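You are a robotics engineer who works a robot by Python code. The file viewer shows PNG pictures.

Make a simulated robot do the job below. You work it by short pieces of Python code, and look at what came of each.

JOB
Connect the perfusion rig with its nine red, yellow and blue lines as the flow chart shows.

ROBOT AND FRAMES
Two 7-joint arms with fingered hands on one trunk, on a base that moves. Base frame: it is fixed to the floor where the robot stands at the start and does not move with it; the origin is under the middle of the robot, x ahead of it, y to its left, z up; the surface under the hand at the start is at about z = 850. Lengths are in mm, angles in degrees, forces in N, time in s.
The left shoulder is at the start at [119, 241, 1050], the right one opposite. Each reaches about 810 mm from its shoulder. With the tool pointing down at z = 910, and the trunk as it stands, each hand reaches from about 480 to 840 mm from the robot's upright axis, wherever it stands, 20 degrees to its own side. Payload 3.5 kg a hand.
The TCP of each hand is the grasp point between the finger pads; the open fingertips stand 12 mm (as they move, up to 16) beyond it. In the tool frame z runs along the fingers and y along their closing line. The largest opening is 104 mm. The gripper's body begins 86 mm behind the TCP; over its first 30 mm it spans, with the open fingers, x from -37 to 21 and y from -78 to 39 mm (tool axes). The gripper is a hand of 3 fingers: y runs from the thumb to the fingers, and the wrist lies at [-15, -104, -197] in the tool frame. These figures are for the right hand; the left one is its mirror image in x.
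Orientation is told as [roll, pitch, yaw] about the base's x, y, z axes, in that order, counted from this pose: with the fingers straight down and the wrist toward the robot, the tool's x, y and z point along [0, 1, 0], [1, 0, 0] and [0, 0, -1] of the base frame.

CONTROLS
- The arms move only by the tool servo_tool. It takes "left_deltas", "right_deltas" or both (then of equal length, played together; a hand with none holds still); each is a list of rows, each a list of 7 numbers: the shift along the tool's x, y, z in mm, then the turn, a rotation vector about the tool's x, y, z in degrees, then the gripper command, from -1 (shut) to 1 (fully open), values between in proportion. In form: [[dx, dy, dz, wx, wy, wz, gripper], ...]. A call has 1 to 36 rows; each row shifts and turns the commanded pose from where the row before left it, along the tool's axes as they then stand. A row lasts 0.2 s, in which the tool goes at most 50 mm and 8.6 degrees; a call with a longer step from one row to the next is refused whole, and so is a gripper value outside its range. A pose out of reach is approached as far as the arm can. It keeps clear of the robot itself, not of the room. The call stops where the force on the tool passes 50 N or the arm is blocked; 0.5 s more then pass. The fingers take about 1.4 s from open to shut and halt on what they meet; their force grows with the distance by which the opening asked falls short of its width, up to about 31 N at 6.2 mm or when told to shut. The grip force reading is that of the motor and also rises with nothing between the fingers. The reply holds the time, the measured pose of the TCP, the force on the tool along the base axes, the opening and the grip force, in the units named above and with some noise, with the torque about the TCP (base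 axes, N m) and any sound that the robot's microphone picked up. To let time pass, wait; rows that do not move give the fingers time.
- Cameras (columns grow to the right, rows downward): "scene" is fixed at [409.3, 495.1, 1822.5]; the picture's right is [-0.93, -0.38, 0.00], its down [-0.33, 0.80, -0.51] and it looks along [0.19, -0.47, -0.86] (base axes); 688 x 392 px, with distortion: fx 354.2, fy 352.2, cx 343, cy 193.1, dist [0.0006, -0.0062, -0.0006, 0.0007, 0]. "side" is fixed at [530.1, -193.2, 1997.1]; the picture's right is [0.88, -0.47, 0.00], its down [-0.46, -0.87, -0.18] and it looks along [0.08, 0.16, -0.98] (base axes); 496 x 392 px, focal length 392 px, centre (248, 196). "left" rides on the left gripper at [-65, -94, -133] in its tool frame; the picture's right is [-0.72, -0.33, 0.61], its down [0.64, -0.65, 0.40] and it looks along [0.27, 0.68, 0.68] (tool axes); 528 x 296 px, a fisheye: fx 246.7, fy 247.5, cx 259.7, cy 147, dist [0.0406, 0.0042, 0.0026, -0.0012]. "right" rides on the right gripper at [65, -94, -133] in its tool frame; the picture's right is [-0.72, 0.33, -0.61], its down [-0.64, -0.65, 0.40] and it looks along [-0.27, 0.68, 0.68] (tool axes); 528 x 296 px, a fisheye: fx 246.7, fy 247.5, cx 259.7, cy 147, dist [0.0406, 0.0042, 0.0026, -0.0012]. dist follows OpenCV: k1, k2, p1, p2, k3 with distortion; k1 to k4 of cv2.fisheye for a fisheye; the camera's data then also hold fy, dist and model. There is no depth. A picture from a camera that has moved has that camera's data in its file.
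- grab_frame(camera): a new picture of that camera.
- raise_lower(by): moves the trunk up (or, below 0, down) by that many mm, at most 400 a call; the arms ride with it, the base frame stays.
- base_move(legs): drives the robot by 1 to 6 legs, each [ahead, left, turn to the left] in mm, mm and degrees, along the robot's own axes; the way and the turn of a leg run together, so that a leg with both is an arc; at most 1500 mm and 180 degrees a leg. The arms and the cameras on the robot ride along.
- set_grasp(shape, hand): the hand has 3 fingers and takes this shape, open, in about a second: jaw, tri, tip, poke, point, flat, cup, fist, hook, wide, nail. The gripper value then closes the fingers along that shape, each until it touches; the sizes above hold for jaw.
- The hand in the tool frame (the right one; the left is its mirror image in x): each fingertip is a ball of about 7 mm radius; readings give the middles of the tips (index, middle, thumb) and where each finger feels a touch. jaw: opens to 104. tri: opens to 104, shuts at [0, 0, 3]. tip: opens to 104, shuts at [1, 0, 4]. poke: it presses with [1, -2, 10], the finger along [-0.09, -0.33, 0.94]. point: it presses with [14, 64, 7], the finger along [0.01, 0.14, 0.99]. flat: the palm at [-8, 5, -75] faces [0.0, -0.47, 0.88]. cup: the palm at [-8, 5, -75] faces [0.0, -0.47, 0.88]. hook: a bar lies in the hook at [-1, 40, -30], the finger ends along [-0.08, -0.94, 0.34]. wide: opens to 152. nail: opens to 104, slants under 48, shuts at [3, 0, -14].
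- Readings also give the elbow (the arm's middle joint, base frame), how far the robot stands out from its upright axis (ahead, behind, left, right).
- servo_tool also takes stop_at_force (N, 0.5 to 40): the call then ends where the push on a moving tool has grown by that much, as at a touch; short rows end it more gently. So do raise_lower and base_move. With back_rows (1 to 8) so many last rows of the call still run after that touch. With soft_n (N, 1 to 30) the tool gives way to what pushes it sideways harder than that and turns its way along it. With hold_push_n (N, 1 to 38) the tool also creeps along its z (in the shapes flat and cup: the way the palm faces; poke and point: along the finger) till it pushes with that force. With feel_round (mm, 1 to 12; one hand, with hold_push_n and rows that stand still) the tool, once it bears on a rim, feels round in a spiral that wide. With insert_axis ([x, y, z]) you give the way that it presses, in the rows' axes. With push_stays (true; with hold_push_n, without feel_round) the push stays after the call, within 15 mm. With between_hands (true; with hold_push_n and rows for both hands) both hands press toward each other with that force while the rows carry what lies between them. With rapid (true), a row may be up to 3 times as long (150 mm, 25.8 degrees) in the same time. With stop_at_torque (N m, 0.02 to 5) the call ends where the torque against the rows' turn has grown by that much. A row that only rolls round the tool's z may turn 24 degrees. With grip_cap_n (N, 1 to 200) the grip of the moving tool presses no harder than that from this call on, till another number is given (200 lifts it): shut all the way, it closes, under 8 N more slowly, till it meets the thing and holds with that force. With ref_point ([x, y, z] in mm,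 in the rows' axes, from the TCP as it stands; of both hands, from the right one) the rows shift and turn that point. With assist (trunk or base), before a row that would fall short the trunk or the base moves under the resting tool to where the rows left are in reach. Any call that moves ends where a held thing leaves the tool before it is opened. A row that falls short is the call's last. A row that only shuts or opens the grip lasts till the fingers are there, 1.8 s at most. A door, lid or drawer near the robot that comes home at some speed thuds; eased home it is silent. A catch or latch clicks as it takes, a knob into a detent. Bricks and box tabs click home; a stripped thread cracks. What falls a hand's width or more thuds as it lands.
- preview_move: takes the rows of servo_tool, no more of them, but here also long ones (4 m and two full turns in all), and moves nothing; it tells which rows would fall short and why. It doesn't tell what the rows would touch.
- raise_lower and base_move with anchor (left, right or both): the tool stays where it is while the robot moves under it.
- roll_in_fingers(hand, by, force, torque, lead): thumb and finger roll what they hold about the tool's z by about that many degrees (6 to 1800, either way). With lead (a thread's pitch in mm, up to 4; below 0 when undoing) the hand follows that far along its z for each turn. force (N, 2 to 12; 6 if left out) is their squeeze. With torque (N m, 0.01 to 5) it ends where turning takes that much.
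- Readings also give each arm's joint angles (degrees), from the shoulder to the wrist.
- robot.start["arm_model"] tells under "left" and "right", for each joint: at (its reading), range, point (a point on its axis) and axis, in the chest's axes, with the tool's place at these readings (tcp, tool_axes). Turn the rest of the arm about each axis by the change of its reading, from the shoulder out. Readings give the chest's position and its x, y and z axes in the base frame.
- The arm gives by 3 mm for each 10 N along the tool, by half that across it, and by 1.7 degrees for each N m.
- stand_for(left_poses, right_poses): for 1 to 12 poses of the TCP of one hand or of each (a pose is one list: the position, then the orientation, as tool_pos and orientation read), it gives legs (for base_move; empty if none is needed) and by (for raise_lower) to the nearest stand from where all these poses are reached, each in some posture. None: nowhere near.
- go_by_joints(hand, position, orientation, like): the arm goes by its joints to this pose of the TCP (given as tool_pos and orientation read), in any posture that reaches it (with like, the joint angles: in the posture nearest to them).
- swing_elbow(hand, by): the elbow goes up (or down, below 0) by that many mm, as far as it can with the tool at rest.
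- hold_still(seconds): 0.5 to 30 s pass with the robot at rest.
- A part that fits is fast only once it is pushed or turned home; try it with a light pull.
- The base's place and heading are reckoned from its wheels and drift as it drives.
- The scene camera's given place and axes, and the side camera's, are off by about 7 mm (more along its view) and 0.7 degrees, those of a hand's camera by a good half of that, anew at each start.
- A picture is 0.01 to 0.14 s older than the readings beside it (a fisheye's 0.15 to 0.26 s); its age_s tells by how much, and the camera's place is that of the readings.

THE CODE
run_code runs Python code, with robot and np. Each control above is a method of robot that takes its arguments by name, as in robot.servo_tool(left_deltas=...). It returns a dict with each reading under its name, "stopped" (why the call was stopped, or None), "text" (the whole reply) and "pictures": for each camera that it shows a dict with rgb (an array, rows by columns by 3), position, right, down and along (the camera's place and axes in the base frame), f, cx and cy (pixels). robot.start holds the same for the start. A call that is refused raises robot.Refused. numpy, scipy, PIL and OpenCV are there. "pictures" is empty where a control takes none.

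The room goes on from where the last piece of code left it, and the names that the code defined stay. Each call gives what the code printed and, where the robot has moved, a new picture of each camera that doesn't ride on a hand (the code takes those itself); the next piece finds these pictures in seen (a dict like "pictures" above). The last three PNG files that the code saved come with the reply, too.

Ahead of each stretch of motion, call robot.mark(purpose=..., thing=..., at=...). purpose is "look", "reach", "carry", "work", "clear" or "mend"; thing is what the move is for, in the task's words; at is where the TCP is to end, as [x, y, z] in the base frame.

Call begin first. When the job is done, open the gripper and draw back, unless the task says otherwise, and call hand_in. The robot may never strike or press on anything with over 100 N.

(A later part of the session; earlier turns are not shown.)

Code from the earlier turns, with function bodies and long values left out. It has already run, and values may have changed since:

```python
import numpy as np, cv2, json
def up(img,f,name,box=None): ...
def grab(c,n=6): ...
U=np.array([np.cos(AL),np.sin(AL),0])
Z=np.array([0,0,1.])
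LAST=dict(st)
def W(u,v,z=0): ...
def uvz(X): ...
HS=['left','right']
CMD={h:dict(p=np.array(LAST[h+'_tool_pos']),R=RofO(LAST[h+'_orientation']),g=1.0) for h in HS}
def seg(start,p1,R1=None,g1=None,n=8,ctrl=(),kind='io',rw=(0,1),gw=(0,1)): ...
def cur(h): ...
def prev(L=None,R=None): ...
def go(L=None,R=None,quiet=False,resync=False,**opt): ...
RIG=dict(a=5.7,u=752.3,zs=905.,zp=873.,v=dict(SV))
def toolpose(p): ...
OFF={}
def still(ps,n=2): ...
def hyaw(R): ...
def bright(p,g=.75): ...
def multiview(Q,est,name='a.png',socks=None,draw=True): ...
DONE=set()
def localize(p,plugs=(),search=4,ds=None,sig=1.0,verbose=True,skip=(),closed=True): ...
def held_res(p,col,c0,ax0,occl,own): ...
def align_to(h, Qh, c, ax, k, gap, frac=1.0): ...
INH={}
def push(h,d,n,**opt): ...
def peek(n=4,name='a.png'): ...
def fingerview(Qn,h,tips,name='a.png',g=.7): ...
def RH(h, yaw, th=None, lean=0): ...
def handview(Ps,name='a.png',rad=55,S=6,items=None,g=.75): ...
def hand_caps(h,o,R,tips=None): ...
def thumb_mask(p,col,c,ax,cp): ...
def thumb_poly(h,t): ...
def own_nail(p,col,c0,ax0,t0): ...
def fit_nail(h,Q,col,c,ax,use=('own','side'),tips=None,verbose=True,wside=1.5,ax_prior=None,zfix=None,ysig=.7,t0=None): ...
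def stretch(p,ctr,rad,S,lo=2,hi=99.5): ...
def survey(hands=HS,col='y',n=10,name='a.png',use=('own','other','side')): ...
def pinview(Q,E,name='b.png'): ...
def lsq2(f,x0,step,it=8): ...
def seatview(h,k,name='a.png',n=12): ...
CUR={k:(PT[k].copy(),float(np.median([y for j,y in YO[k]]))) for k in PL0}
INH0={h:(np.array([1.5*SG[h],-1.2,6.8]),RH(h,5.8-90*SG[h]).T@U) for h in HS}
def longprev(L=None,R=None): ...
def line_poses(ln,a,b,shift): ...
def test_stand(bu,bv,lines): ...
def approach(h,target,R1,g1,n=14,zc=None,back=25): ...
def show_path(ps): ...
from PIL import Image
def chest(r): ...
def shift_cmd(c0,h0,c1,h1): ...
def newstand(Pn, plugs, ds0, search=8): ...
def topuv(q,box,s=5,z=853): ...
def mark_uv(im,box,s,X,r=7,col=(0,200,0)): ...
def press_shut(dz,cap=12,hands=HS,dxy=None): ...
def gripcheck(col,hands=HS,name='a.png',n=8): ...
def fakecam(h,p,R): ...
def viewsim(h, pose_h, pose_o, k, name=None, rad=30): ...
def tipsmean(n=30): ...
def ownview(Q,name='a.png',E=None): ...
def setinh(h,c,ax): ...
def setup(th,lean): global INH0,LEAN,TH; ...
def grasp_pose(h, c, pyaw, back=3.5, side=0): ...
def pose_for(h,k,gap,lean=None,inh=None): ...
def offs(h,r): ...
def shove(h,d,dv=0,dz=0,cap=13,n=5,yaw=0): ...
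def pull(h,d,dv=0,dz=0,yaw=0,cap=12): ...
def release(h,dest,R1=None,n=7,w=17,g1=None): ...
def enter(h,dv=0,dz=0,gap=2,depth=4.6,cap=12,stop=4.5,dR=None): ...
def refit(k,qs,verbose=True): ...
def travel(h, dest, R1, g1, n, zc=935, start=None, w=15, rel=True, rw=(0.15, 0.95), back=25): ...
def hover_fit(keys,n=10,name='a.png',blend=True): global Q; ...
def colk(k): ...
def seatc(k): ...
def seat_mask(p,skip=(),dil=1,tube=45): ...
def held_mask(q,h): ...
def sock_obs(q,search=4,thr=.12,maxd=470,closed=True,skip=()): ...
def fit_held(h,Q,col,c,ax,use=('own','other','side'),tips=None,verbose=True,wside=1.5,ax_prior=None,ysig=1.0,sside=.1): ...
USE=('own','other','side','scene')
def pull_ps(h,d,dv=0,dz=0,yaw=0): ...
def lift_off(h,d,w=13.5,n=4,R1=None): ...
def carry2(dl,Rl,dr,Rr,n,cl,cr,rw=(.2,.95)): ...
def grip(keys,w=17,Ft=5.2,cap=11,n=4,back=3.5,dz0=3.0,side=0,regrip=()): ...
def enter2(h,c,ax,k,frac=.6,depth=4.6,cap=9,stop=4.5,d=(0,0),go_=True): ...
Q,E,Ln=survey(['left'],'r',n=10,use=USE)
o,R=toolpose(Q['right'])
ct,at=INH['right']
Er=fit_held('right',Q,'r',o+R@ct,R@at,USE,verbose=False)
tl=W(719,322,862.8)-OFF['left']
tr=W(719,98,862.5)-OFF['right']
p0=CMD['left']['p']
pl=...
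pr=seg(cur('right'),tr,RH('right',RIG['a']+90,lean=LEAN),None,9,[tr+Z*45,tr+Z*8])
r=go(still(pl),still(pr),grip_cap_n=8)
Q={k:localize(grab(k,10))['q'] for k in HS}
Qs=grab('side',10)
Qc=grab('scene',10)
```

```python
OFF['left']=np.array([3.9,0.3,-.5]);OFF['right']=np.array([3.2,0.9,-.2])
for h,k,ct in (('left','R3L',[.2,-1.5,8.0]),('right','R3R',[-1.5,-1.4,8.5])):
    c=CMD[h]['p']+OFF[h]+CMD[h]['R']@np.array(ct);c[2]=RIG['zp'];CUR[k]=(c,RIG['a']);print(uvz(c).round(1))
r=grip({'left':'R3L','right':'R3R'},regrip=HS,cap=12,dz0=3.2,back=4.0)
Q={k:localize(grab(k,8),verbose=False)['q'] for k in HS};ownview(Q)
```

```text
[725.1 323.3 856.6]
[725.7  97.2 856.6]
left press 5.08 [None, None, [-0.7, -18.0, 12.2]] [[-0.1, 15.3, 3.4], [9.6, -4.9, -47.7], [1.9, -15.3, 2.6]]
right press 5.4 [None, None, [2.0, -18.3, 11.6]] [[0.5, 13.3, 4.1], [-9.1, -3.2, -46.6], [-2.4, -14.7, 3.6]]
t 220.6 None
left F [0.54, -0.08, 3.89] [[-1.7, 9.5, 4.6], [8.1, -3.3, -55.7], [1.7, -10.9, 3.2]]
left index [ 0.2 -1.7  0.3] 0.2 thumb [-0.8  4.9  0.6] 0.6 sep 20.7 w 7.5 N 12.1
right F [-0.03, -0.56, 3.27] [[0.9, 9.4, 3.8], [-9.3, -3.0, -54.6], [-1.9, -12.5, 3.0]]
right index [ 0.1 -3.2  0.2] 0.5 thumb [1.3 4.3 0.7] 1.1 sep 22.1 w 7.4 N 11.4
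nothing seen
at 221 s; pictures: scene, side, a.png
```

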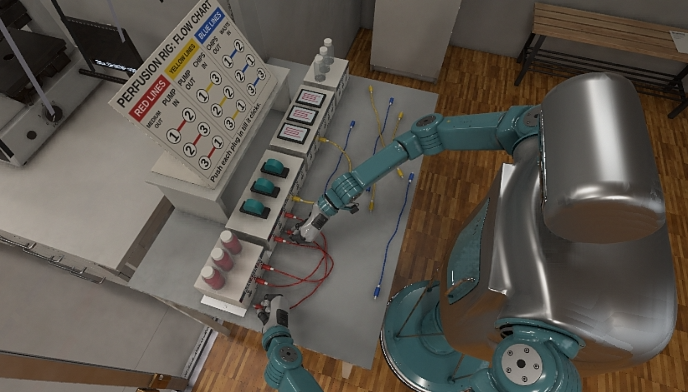

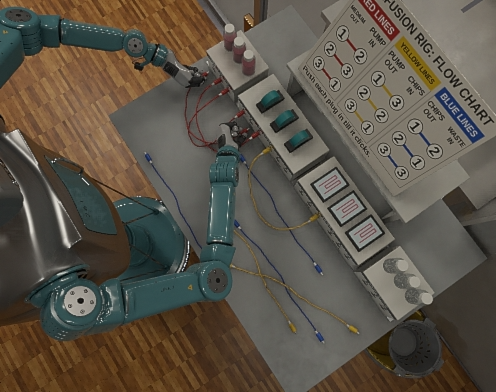

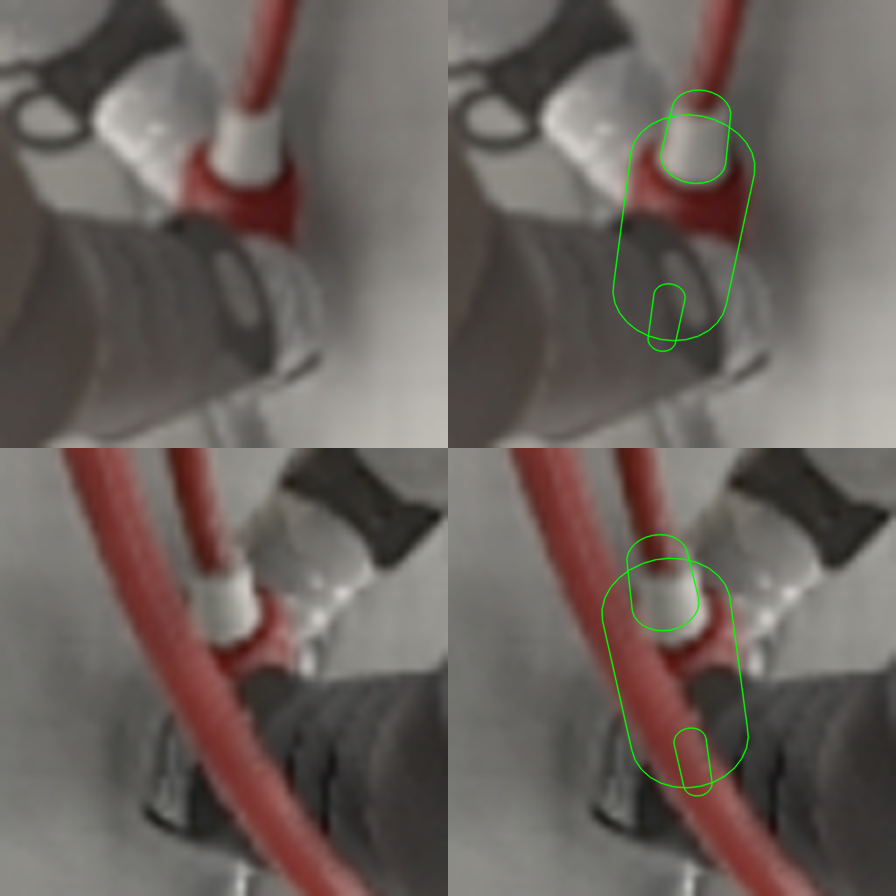

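```python
INH['left']=(np.array([2.0,-.8,7.3]),INH0['left'][1]);INH['right']=(np.array([-2.4,-1.2,6.6]),INH0['right'][1])
OFF['left']=np.array([4.0,0.3,-1.0]);OFF['right']=np.array([3.4,0.7,-.8])
pL=pose_for('left','M1',6.5,lean=-10);pR=pose_for('right','PI2',6.5,lean=-10);pRw=pR[0]+W(-4,-2,26)
robot.mark(purpose='carry',thing='red line to MEDIUM OUT 1 and PUMP IN 2',at=list(map(float,pL[0])))
pl=seg(cur('left'),pL[0]-OFF['left'],pL[1],None,8,[CMD['left']['p']+Z*3,CMD['left']['p']+Z*38])
pr=seg(cur('right'),pRw-OFF['right'],pR[1],None,8,[CMD['right']['p']+Z*3,CMD['right']['p']+Z*50])
r=go(still(pl),still(pr));offs('left',r);offs('right',r)
if not r['stopped']: Q,E,Ln=survey(['left'],'r',n=14,use=USE);pinview(Q,E);ownview(Q,'c.png',E)
```

```text
t 222.8 stopped: None
  left [[681.7, 375.8, 896.5], [45.2, -9.9, -84.2], [-0.6, 0.4, -0.1], 6.0, 5.3]
  right [[700.9, 171.3, 923.5], [-44.7, -10.2, 95.9], [0.0, -0.7, 0.3], 6.0, 5.9]
  extra {'left_mean force': [0.18, -0.29, 0.09], 'left_touch': [[-1.9, 5.8, 3.5], None, [-1.6, -7.3, 5.1]], 'right_mean force': [0.01, 0.31, -0.23], 'right_touch': [[1.0, 4.7, 4.1], None, [-1.1, -7.1, 4.1]], "left joints allow a turn about the tool's z of": [220.0, -180.0], "right joints allow a turn about the tool's z of": [50.0, -220.0]}
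left index [-1.4 -5.1  0.1] 1.9 thumb [-0.6  4.1  2. ] 1.1 sep 22.3 w 6.0 N 5.3
right index [ 0.6 -5.5 -0.1] 1.3 thumb [0.1 6.  1.2] -0.2 sep 23.4 w 6.0 N 5.9
left dv [-0.37 -1.2  -0.36  0.03  0.02 -0.  ] {'SM3': [-0.04, -0.31, 0.3], 'SPI1': [-0.03, 0.14, 0.3], 'SPI3': [0.14, 0.13, 0.3]}
right dv [ 1.55 -0.64  0.17 -0.12 -0.03 -0.04] {'SM2': [-0.27, 0.23, 0.33], 'SM3': [-0.13, -0.16, 0.3], 'SPI3': [0.45, 0.15, 0.41]}
left rigid prediction [-6.  -0.6 -0.1]
left in tool [ 1.4 -0.9  8.1] yaw 11.9 pitch 0.4 tips above axis 2.0 along -5.0 e 0.93 ['own', 'other', 'side', 'scene'] shifts [ 0.56 -0.19  0.03  0.   -0.13  0.01 -0.2  -0.07]
   tip-socket M1 [-6.3  3.8 -1. ] off [ 4.5 -0.2 -1.2]
at 223 s; pictures: scene, side, a.png, b.png, c.png
```

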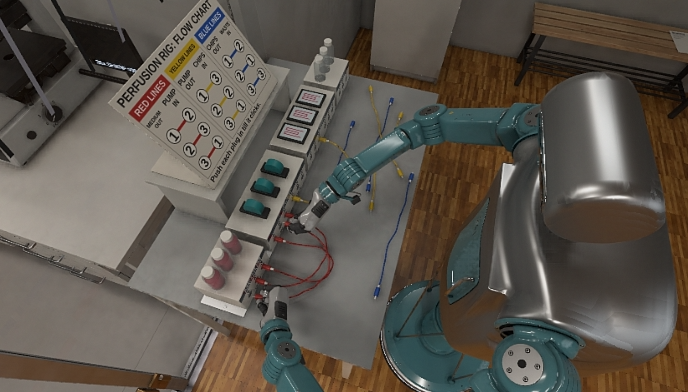

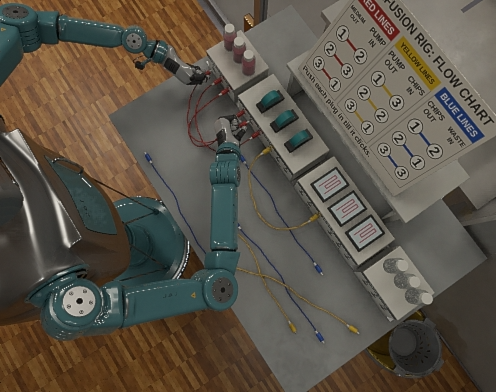

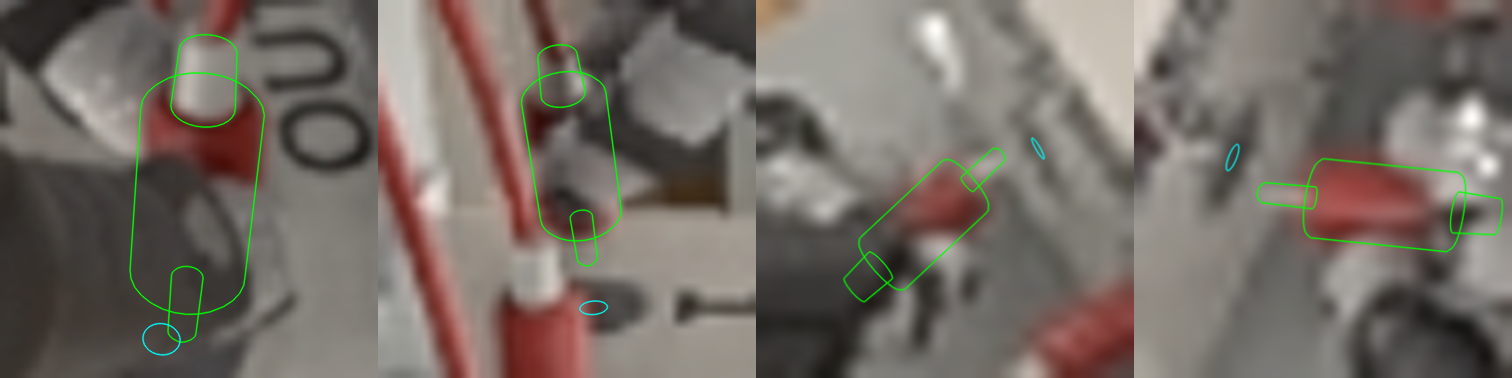

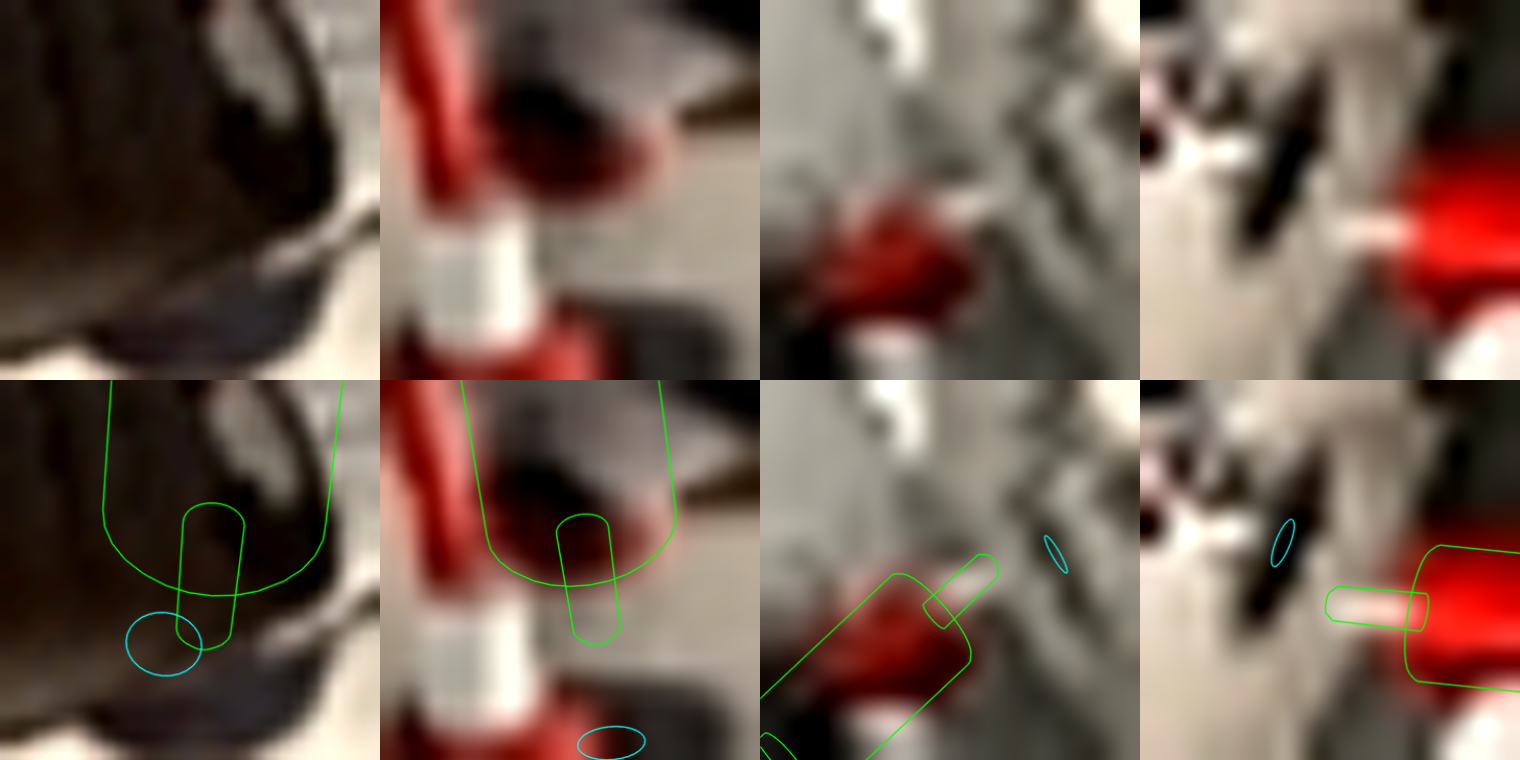

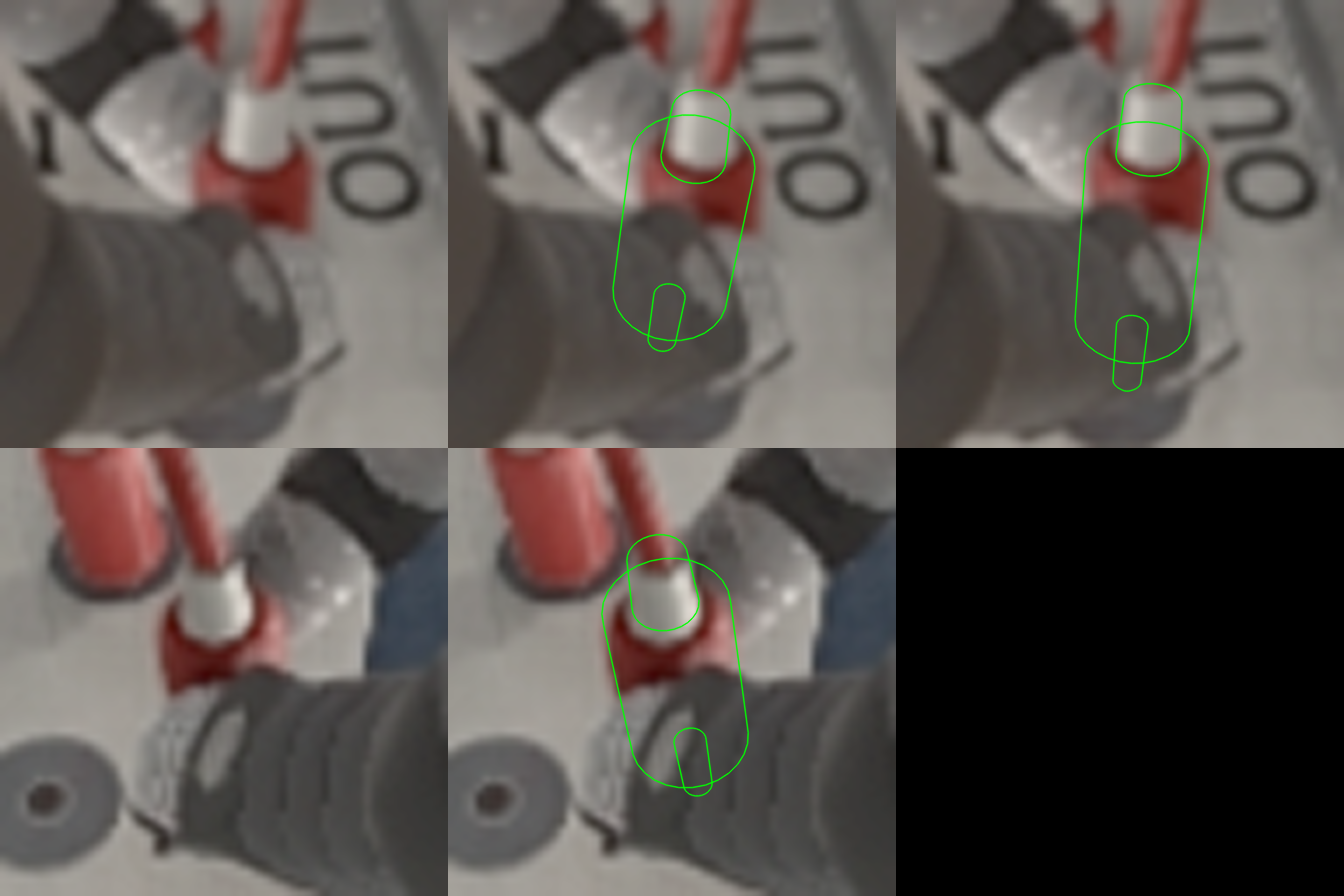

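```python
import inspect
names=[k for k,v in globals().items() if callable(v) and getattr(v,'__module__',None) in ('__main__',None,globals().get('__name__')) and not k.startswith('_')]
Q,E,Ln=survey(['left'],'r',n=14,use=USE);pinview(Q,E)
print({k:v for k,v in LAST.items() if k.startswith('left')})
up(bright(Q['scene'])['rgb'],2,'c.png')
```

```text
left dv [-0.36 -1.2  -0.35  0.03  0.02 -0.  ] {'SM3': [-0.05, -0.3, 0.3], 'SPI1': [-0.04, 0.13, 0.3], 'SPI3': [0.16, 0.13, 0.3]}
right dv [ 1.57 -0.62  0.17 -0.12 -0.03 -0.04] {'SM2': [-0.27, 0.24, 0.32], 'SM3': [-0.12, -0.17, 0.3], 'SPI3': [0.43, 0.14, 0.4]}
left rigid prediction [-6.  -0.6 -0.1]
left in tool [ 1.4 -0.9  8.2] yaw 12.1 pitch 0.2 tips above axis 2.1 along -5.0 e 0.94 ['own', 'other', 'side', 'scene'] shifts [ 0.54 -0.16  0.02 -0.   -0.13 -0.   -0.2  -0.08]
   tip-socket M1 [-6.3  3.8 -1.2] off [ 4.5 -0.2 -1.2]
{'left_tool_pos': [681.7, 375.8, 896.5], 'left_orientation': [45.2, -9.9, -84.2], 'left_wrist_force': [-0.6, 0.4, -0.1], 'left_ft_torque': [-0.01, -0.02, 0.01], 'left_grip_width': 6.0, 'left_grasp_force': 5.3, 'left_shape': 'tip', 'left_fingertips': [[-0.5, 10.9, 3.4], [8.8, -2.0, -58.4], [-1.0, -11.4, 3.1]], 'left_joint angles': [51.5, 50.5, -68.3, 86.3, 114.2, -19.4, -107.6], 'left_elbow': [297.1, 595.9, 1109.6], "left joints allow a turn about the tool's z of": [220.0, -180.0], 'left_mean force': [0.18, -0.29, 0.09], 'left_touch': [[-1.9, 5.8, 3.5], None, [-1.6, -7.3, 5.1]]}
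at 223 s; pictures: a.png, b.png, c.png
```

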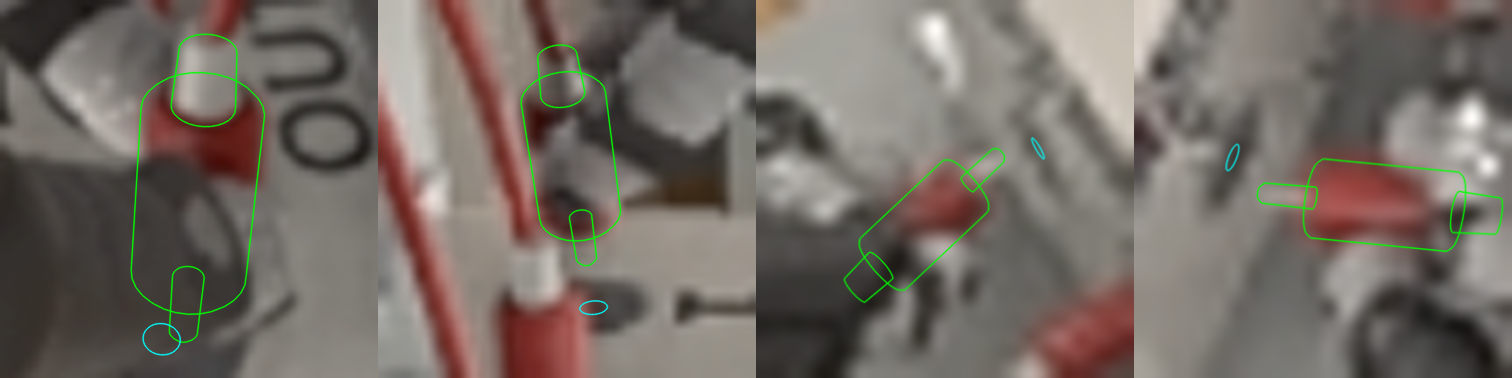

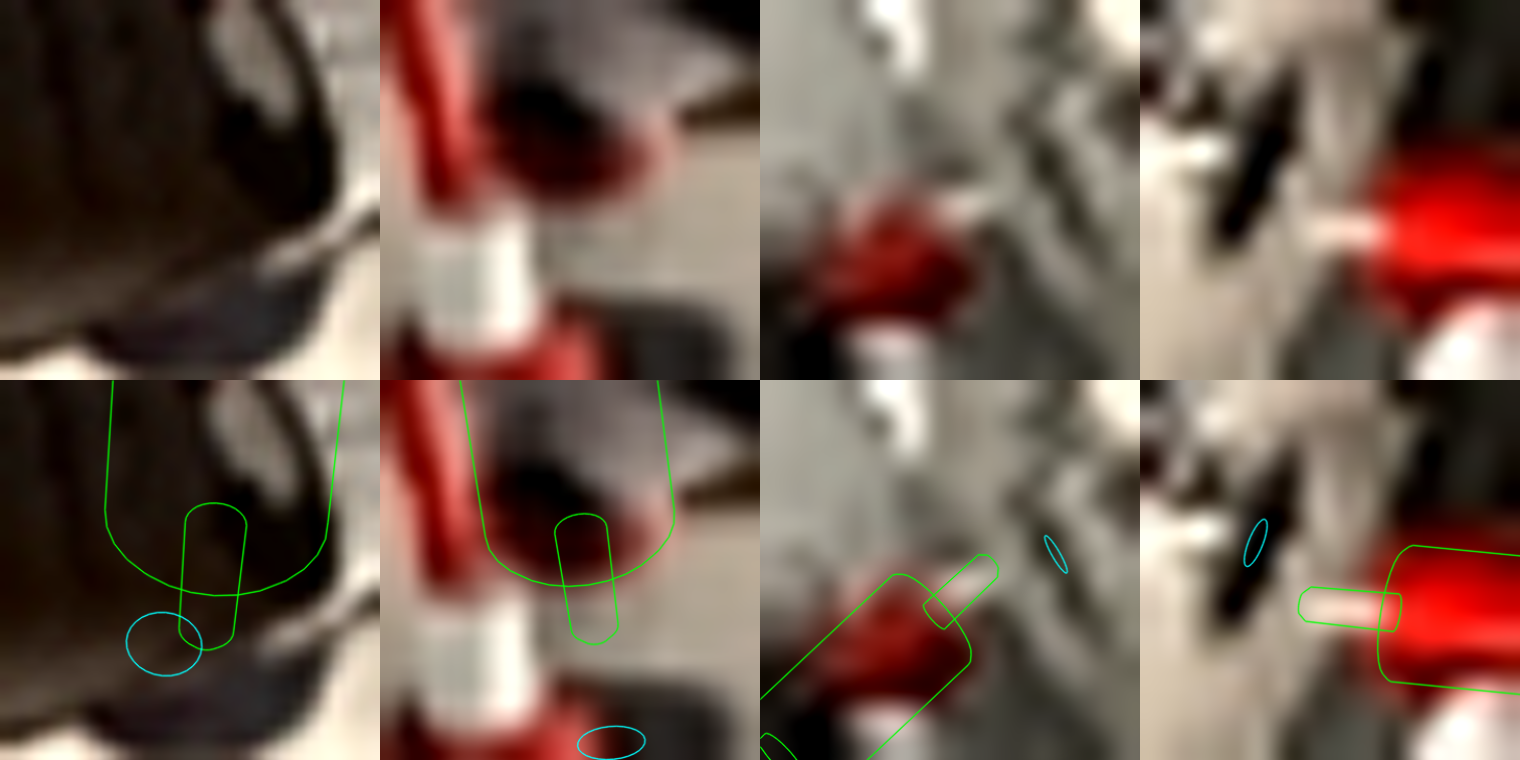

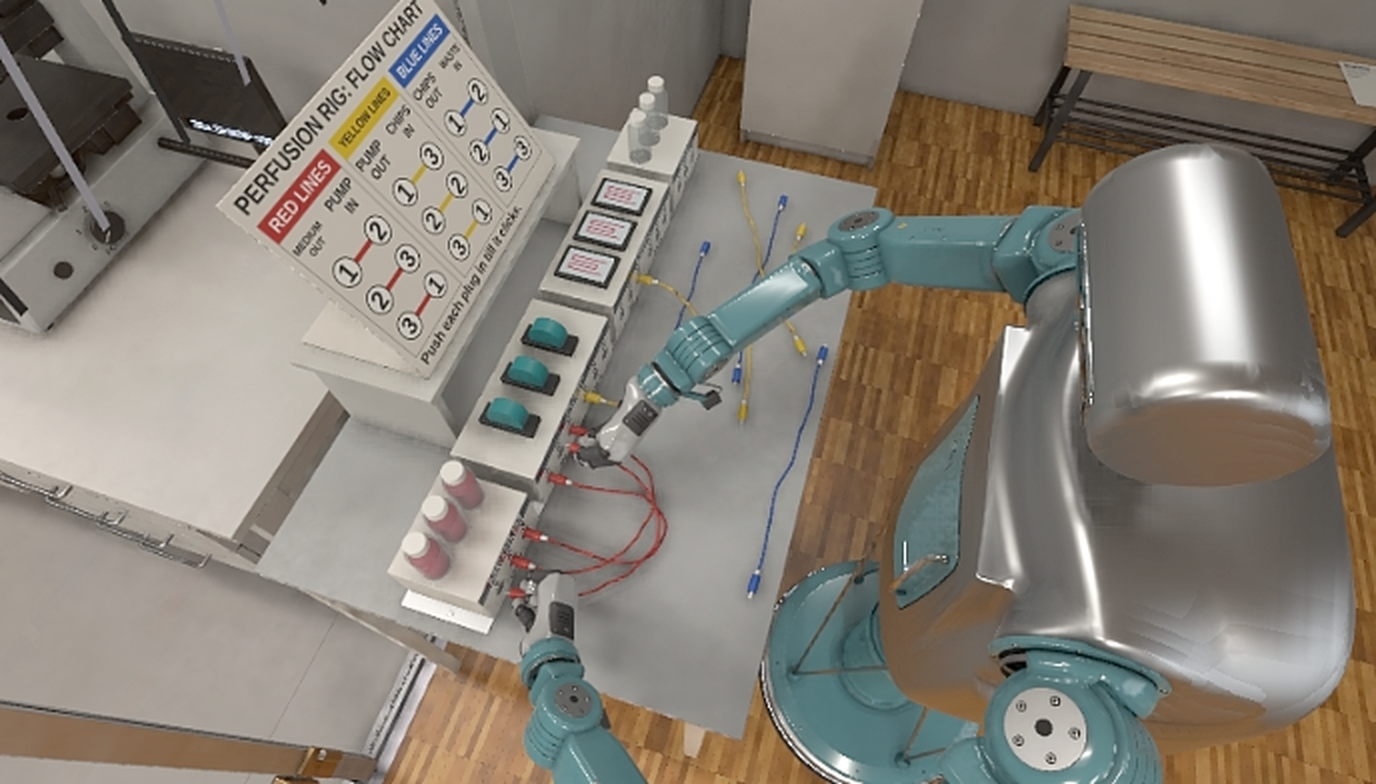

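```python
h='left';c,ax=E[h]
p1,R1=align_to(h,Q[h],c,ax,'M1',2.5,0.8);setinh(h,c,ax)
print(uvz(p1-CMD[h]['p']).round(1),hyaw(R1))
ps=still(seg(cur(h),p1,R1,None,3,kind='lin'),2)
prev(ps)
robot.mark(purpose='carry',thing='red line plug to MEDIUM OUT 1',at=[float(x) for x in p1])
r=go(ps,None,quiet=True,grip_cap_n=12);print(r['stopped'],r.get('left_mean force'));offs(h,r)
Q,E,Ln=survey(['left'],'r',n=14,use=USE);pinview(Q,E)
```

```text
[3.4 0.9 1.2] -93.80753140277643
left_deltas 5 max step 1.2 3.2
every row is in reach
left fingertips at the last pose, as now bent (base frame): [[686.0, 365.0, 896.0], [651.0, 389.0, 944.0], [688.0, 388.0, 893.0]]
None [0.08, 0.18, -0.27]
left index [-0.9 -4.8  0.3] 1.7 thumb [0.5 6.2 2.1] 0.0 sep 22.6 w 5.3 N 5.3
left dv [-0.02 -1.46  0.37  0.02 -0.01 -0.01] {'M1': [-0.09, -0.1, 0.25], 'SPI1': [0.15, 0.14, 0.3]}
right dv [ 1.33 -0.45  0.35 -0.07 -0.03 -0.04] {'SM2': [-0.18, 0.25, 0.35], 'SM3': [-0.1, -0.13, 0.3], 'SPI3': [0.31, 0.1, 0.41]}
left rigid prediction [-3.2 -0.1  1. ]
left in tool [ 1.6 -0.6  9.1] yaw 0.6 pitch 0.1 tips above axis 3.1 along -4.8 e 1.24 ['own', 'other', 'side', 'scene'] shifts [-0.01  0.2  -0.08 -0.04 -0.17 -0.03 -0.03 -0.35]
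   tip-socket M1 [-2.5 -1.3  0.7] off [ 3.8 -0.4 -0.1]
at 224 s; pictures: scene, side, a.png, b.png
```

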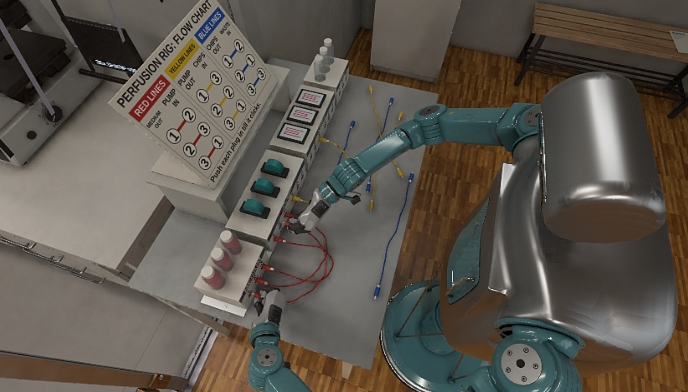

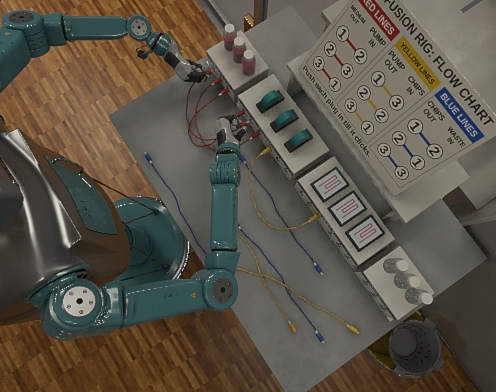

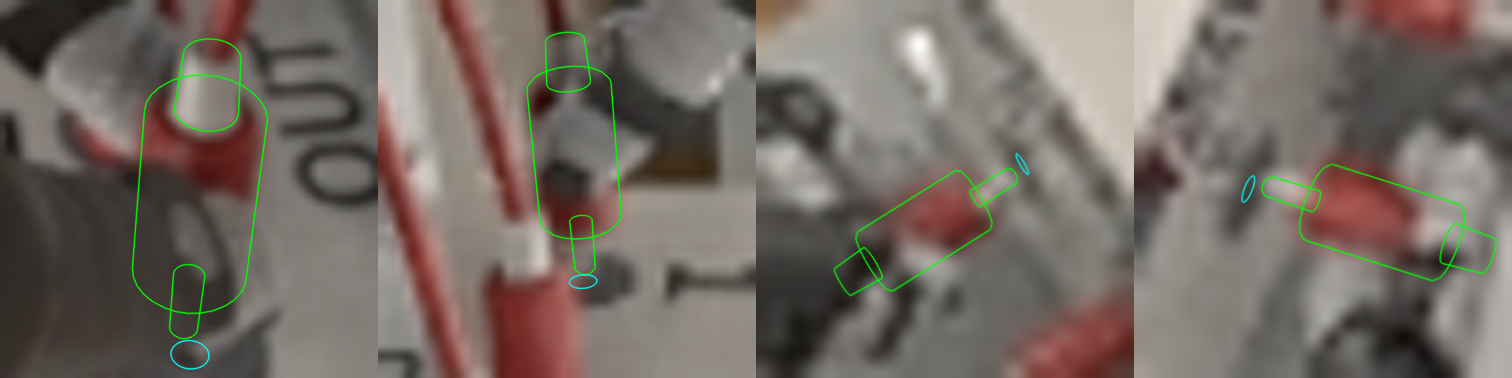

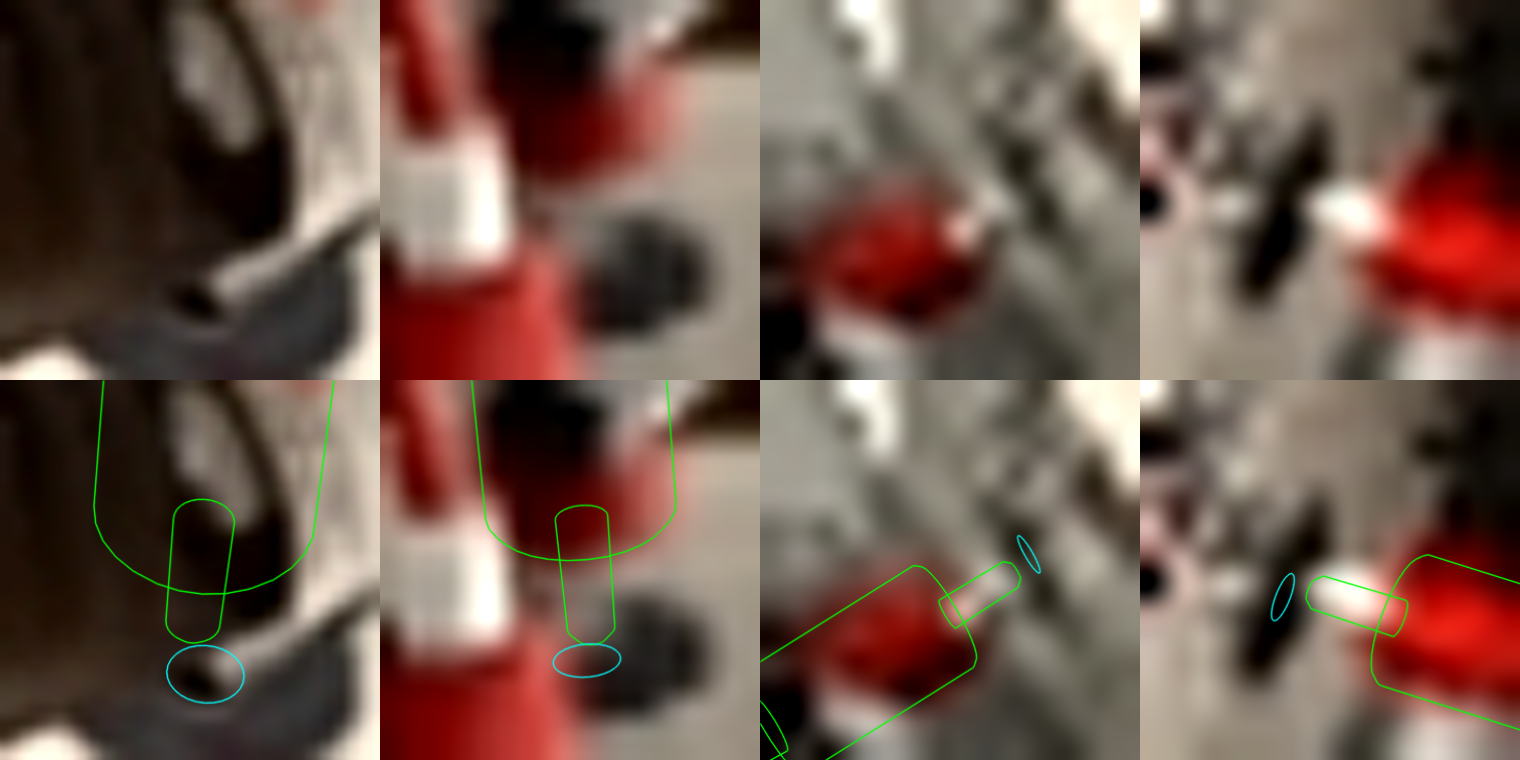

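```python
robot.mark(purpose='work',thing='red line plug into MEDIUM OUT 1',at=[float(x) for x in CMD['left']['p']+U*7])
r=enter('left',0.8,-0.7,2.7,cap=12)
Q,E,Ln=survey(['left'],'r',n=10,use=USE);pinview(Q,E)
```

```text
t 226.2 None
left moved [ 6.2  0.3 -1.3] F [-2.3  1.1  0.2] [[-1.5, 9.8, 4.0], [8.5, -1.7, -59.2], [0.3, -11.2, 2.9]] None
left index [ 0.  -3.9  0.5] 1.0 thumb [-0.3  4.3  2.5] 1.2 sep 21.1 w 7.2 N 11.5
left dv [-0.18 -0.15  0.32 -0.02 -0.01 -0.01] {'SPI1': [-0.04, -0.03, 0.3]}
right dv [ 1.58 -0.38  0.27 -0.07 -0.03 -0.05] {'SM2': [-0.21, 0.43, 0.35], 'SM3': [-0.12, -0.27, 0.3], 'PI2': [0.13, 0.42, 0.49], 'SPI3': [0.25, -0.09, 0.4]}
left rigid prediction [ 2.5  2.2 -0.9]
left in tool [1.  0.2 8.9] yaw 2.7 pitch 1.5 tips above axis 2.6 along -4.5 e 1.4 ['own', 'other', 'side', 'scene'] shifts [ 0.54  0.63  0.03  0.13 -0.33 -0.01  0.31 -0.29]
   tip-socket M1 [ 2.5  1.  -0.9] off [ 2.1  0.9 -1.3]
at 226 s; pictures: scene, side, a.png, b.png
```

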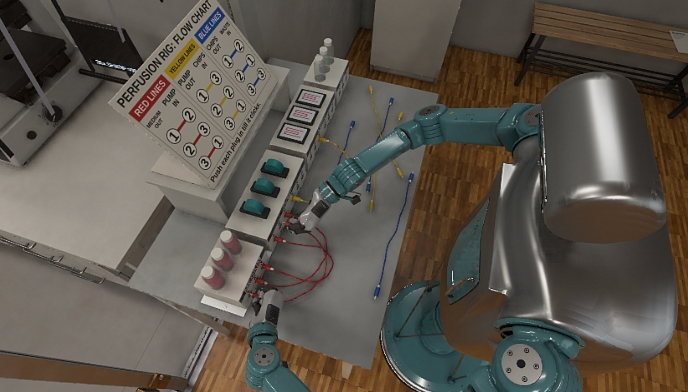

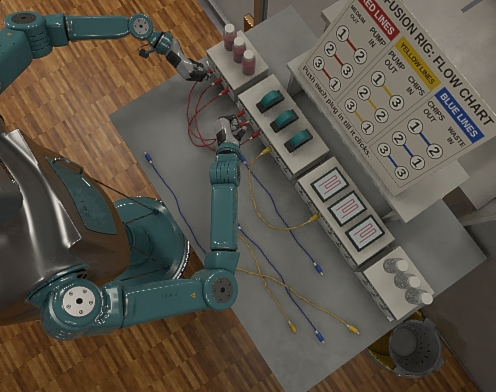

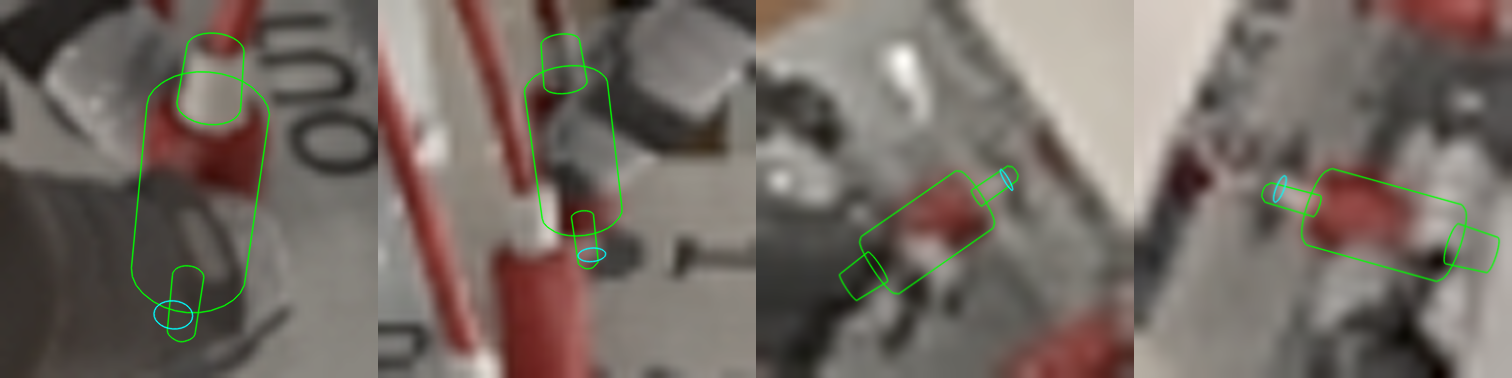

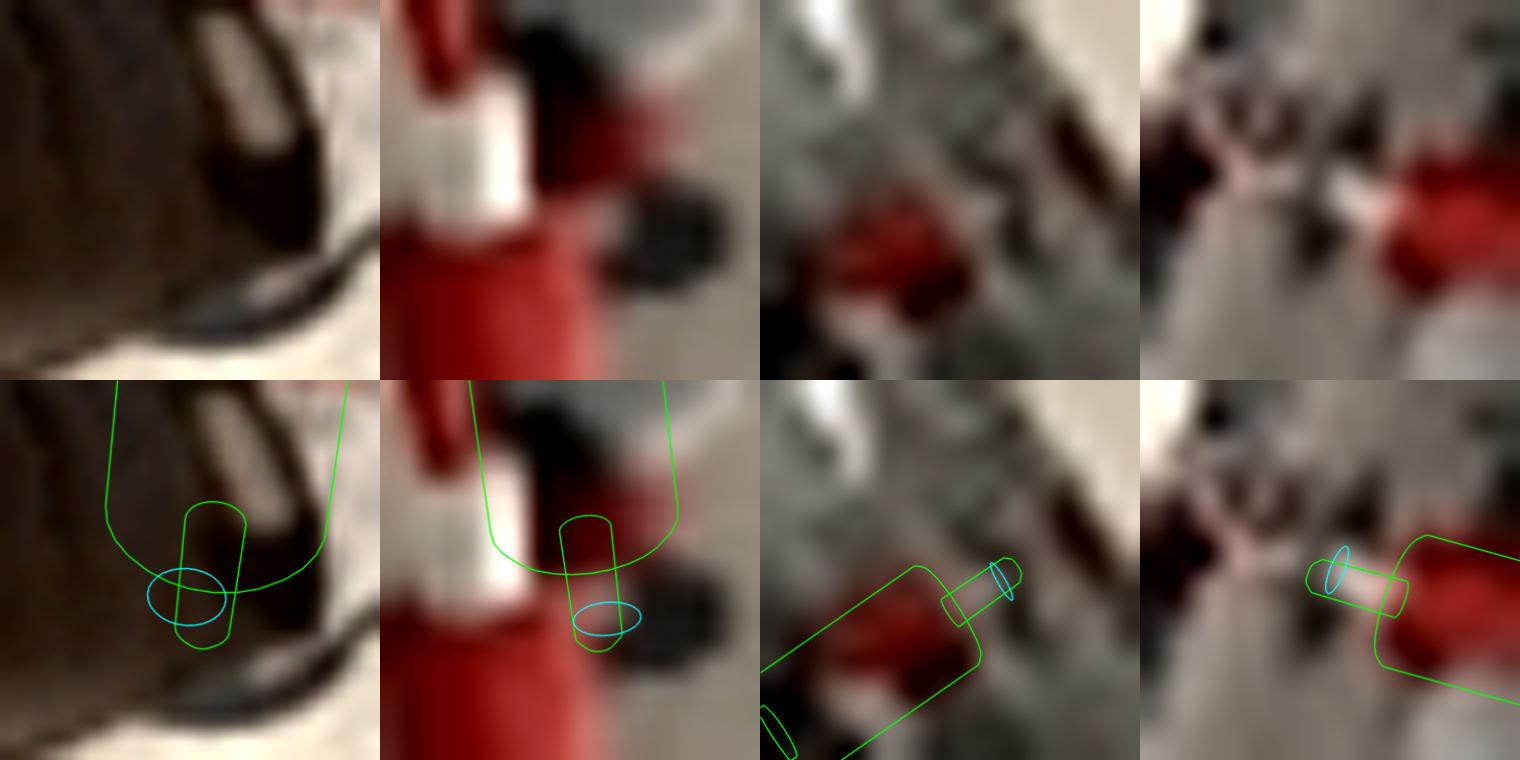

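```python
robot.mark(purpose='work',thing='red line plug into MEDIUM OUT 1',at=[float(x) for x in CMD['left']['p']+U*15])
r=shove('left',15,0.6,1.3,14,n=5,yaw=-3)
```

```text
t 227.7 None HEARD snap
left moved [10.   1.8  3.3] F [-12.1   2.5   2.4] [[-1.5, 9.8, 4.0], [8.5, -1.7, -59.2], [-2.4, -10.1, 2.9]]
left index [-0.1 -4.   0.1] 0.8 thumb [-0.9  4.9  2. ] 1.2 sep 20.0 w 8.0 N 13.8
at 228 s; pictures: scene, side
```

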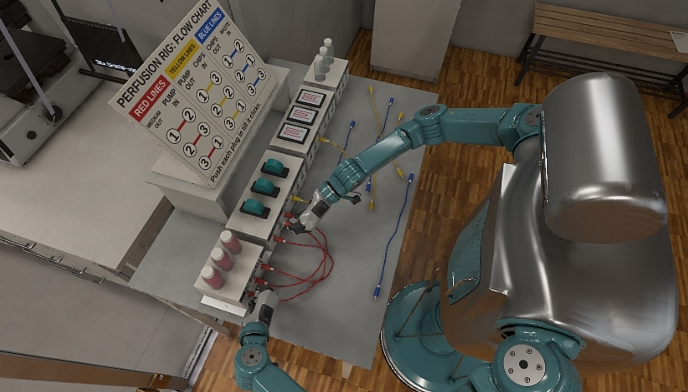

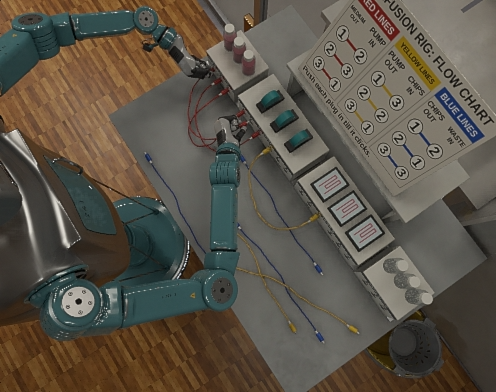

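```python
robot.mark(purpose='work',thing='light pull on the plug in MEDIUM OUT 1',at=[float(x) for x in CMD['left']['p']-U*12])
r,F=pull('left',12.5,-1,-2,yaw=3)
```

```text
t 229.2 None HEARD None
left moved [-3.5 -1.1 -2.5] F [3.7 1.9 1.3]
left index [-0.6 -4.5 -0.8] 0.6 thumb [0.1 4.6 1.4] 0.1 sep 20.3 w 6.0 N 12.4
at 229 s; pictures: scene, side
```

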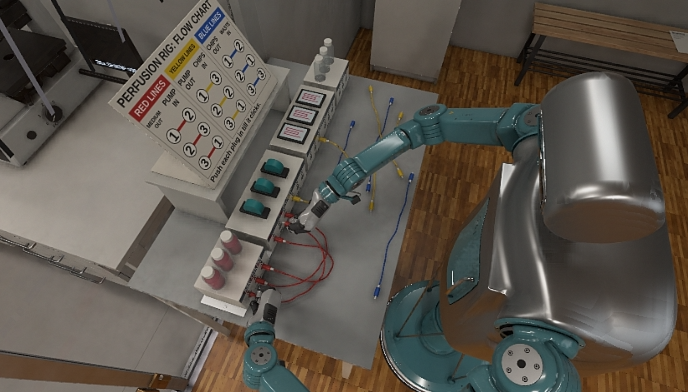

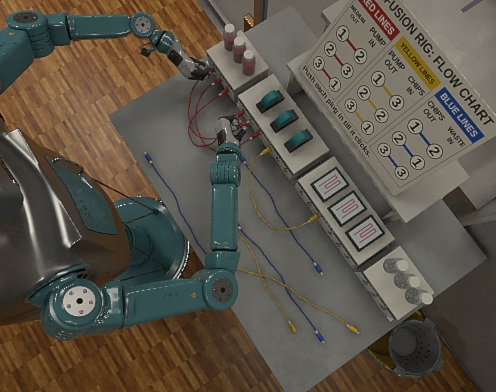

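```python
DONE.add('M1')
Q,E,Ln=survey(['right'],'r',n=10,use=USE);ownview(Q,'c.png',E)
pR,RR=pose_for('right','PI2',7,lean=-10)
ims=[]
p0,R0_,g=cur('left')
for d in [W(-12,0,28),W(-14,-50,36),W(-14,-90,40)]:
    ims.append(viewsim('right',(pR,RR),(p0+d+OFF['left'],RH('left',RIG['a']-90,lean=-4.5)),'PI2'))
Image.fromarray(np.hstack(ims)).save('b.png')
print(offs('right',LAST), uvz(pR), uvz(CMD['right']['p']+OFF['right']))
```

```text
left dv [-0.43 -0.24  0.04 -0.    0.   -0.03] {'SPI1': [-0.01, -0.06, 0.3]}
right dv [ 1.52 -1.55 -0.28 -0.09 -0.01 -0.05] {'SM3': [-0.26, 0.04, 0.3], 'SPI3': [0.27, 0.18, 0.44]}
right rigid prediction [-8.9 -2.4 26.2]
right in tool [-2.1 -0.8  7.8] yaw -4.3 pitch -0.8 tips above axis 1.6 along -4.2 e 0.94 ['own', 'other', 'side', 'scene'] shifts [ 0.06  0.21  0.05 -0.02 -0.19 -0.13 -0.04 -0.3 ]
   tip-socket PI2 [-8.3 -3.3 25.1] off [ 5.   0.6 -0.5]
px [246.  82.] dist 356.0 dir [ 0.48 -0.85 -0.21]
px [260. 101.] dist 318.0 dir [ 0.54 -0.8  -0.26]
px [272. 119.] dist 288.0 dir [ 0.6  -0.74 -0.3 ]
right index [ 0.9 -5.1  0.2] 1.7 thumb [0.2 6.1 1.8] 0.3 sep 23.4 w 6.0 N 5.7
None [721.19261583  99.70920177 894.78189751] [719.27012545  97.45365729 921.12461746]
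at 229 s; pictures: a.png, c.png, b.png
```

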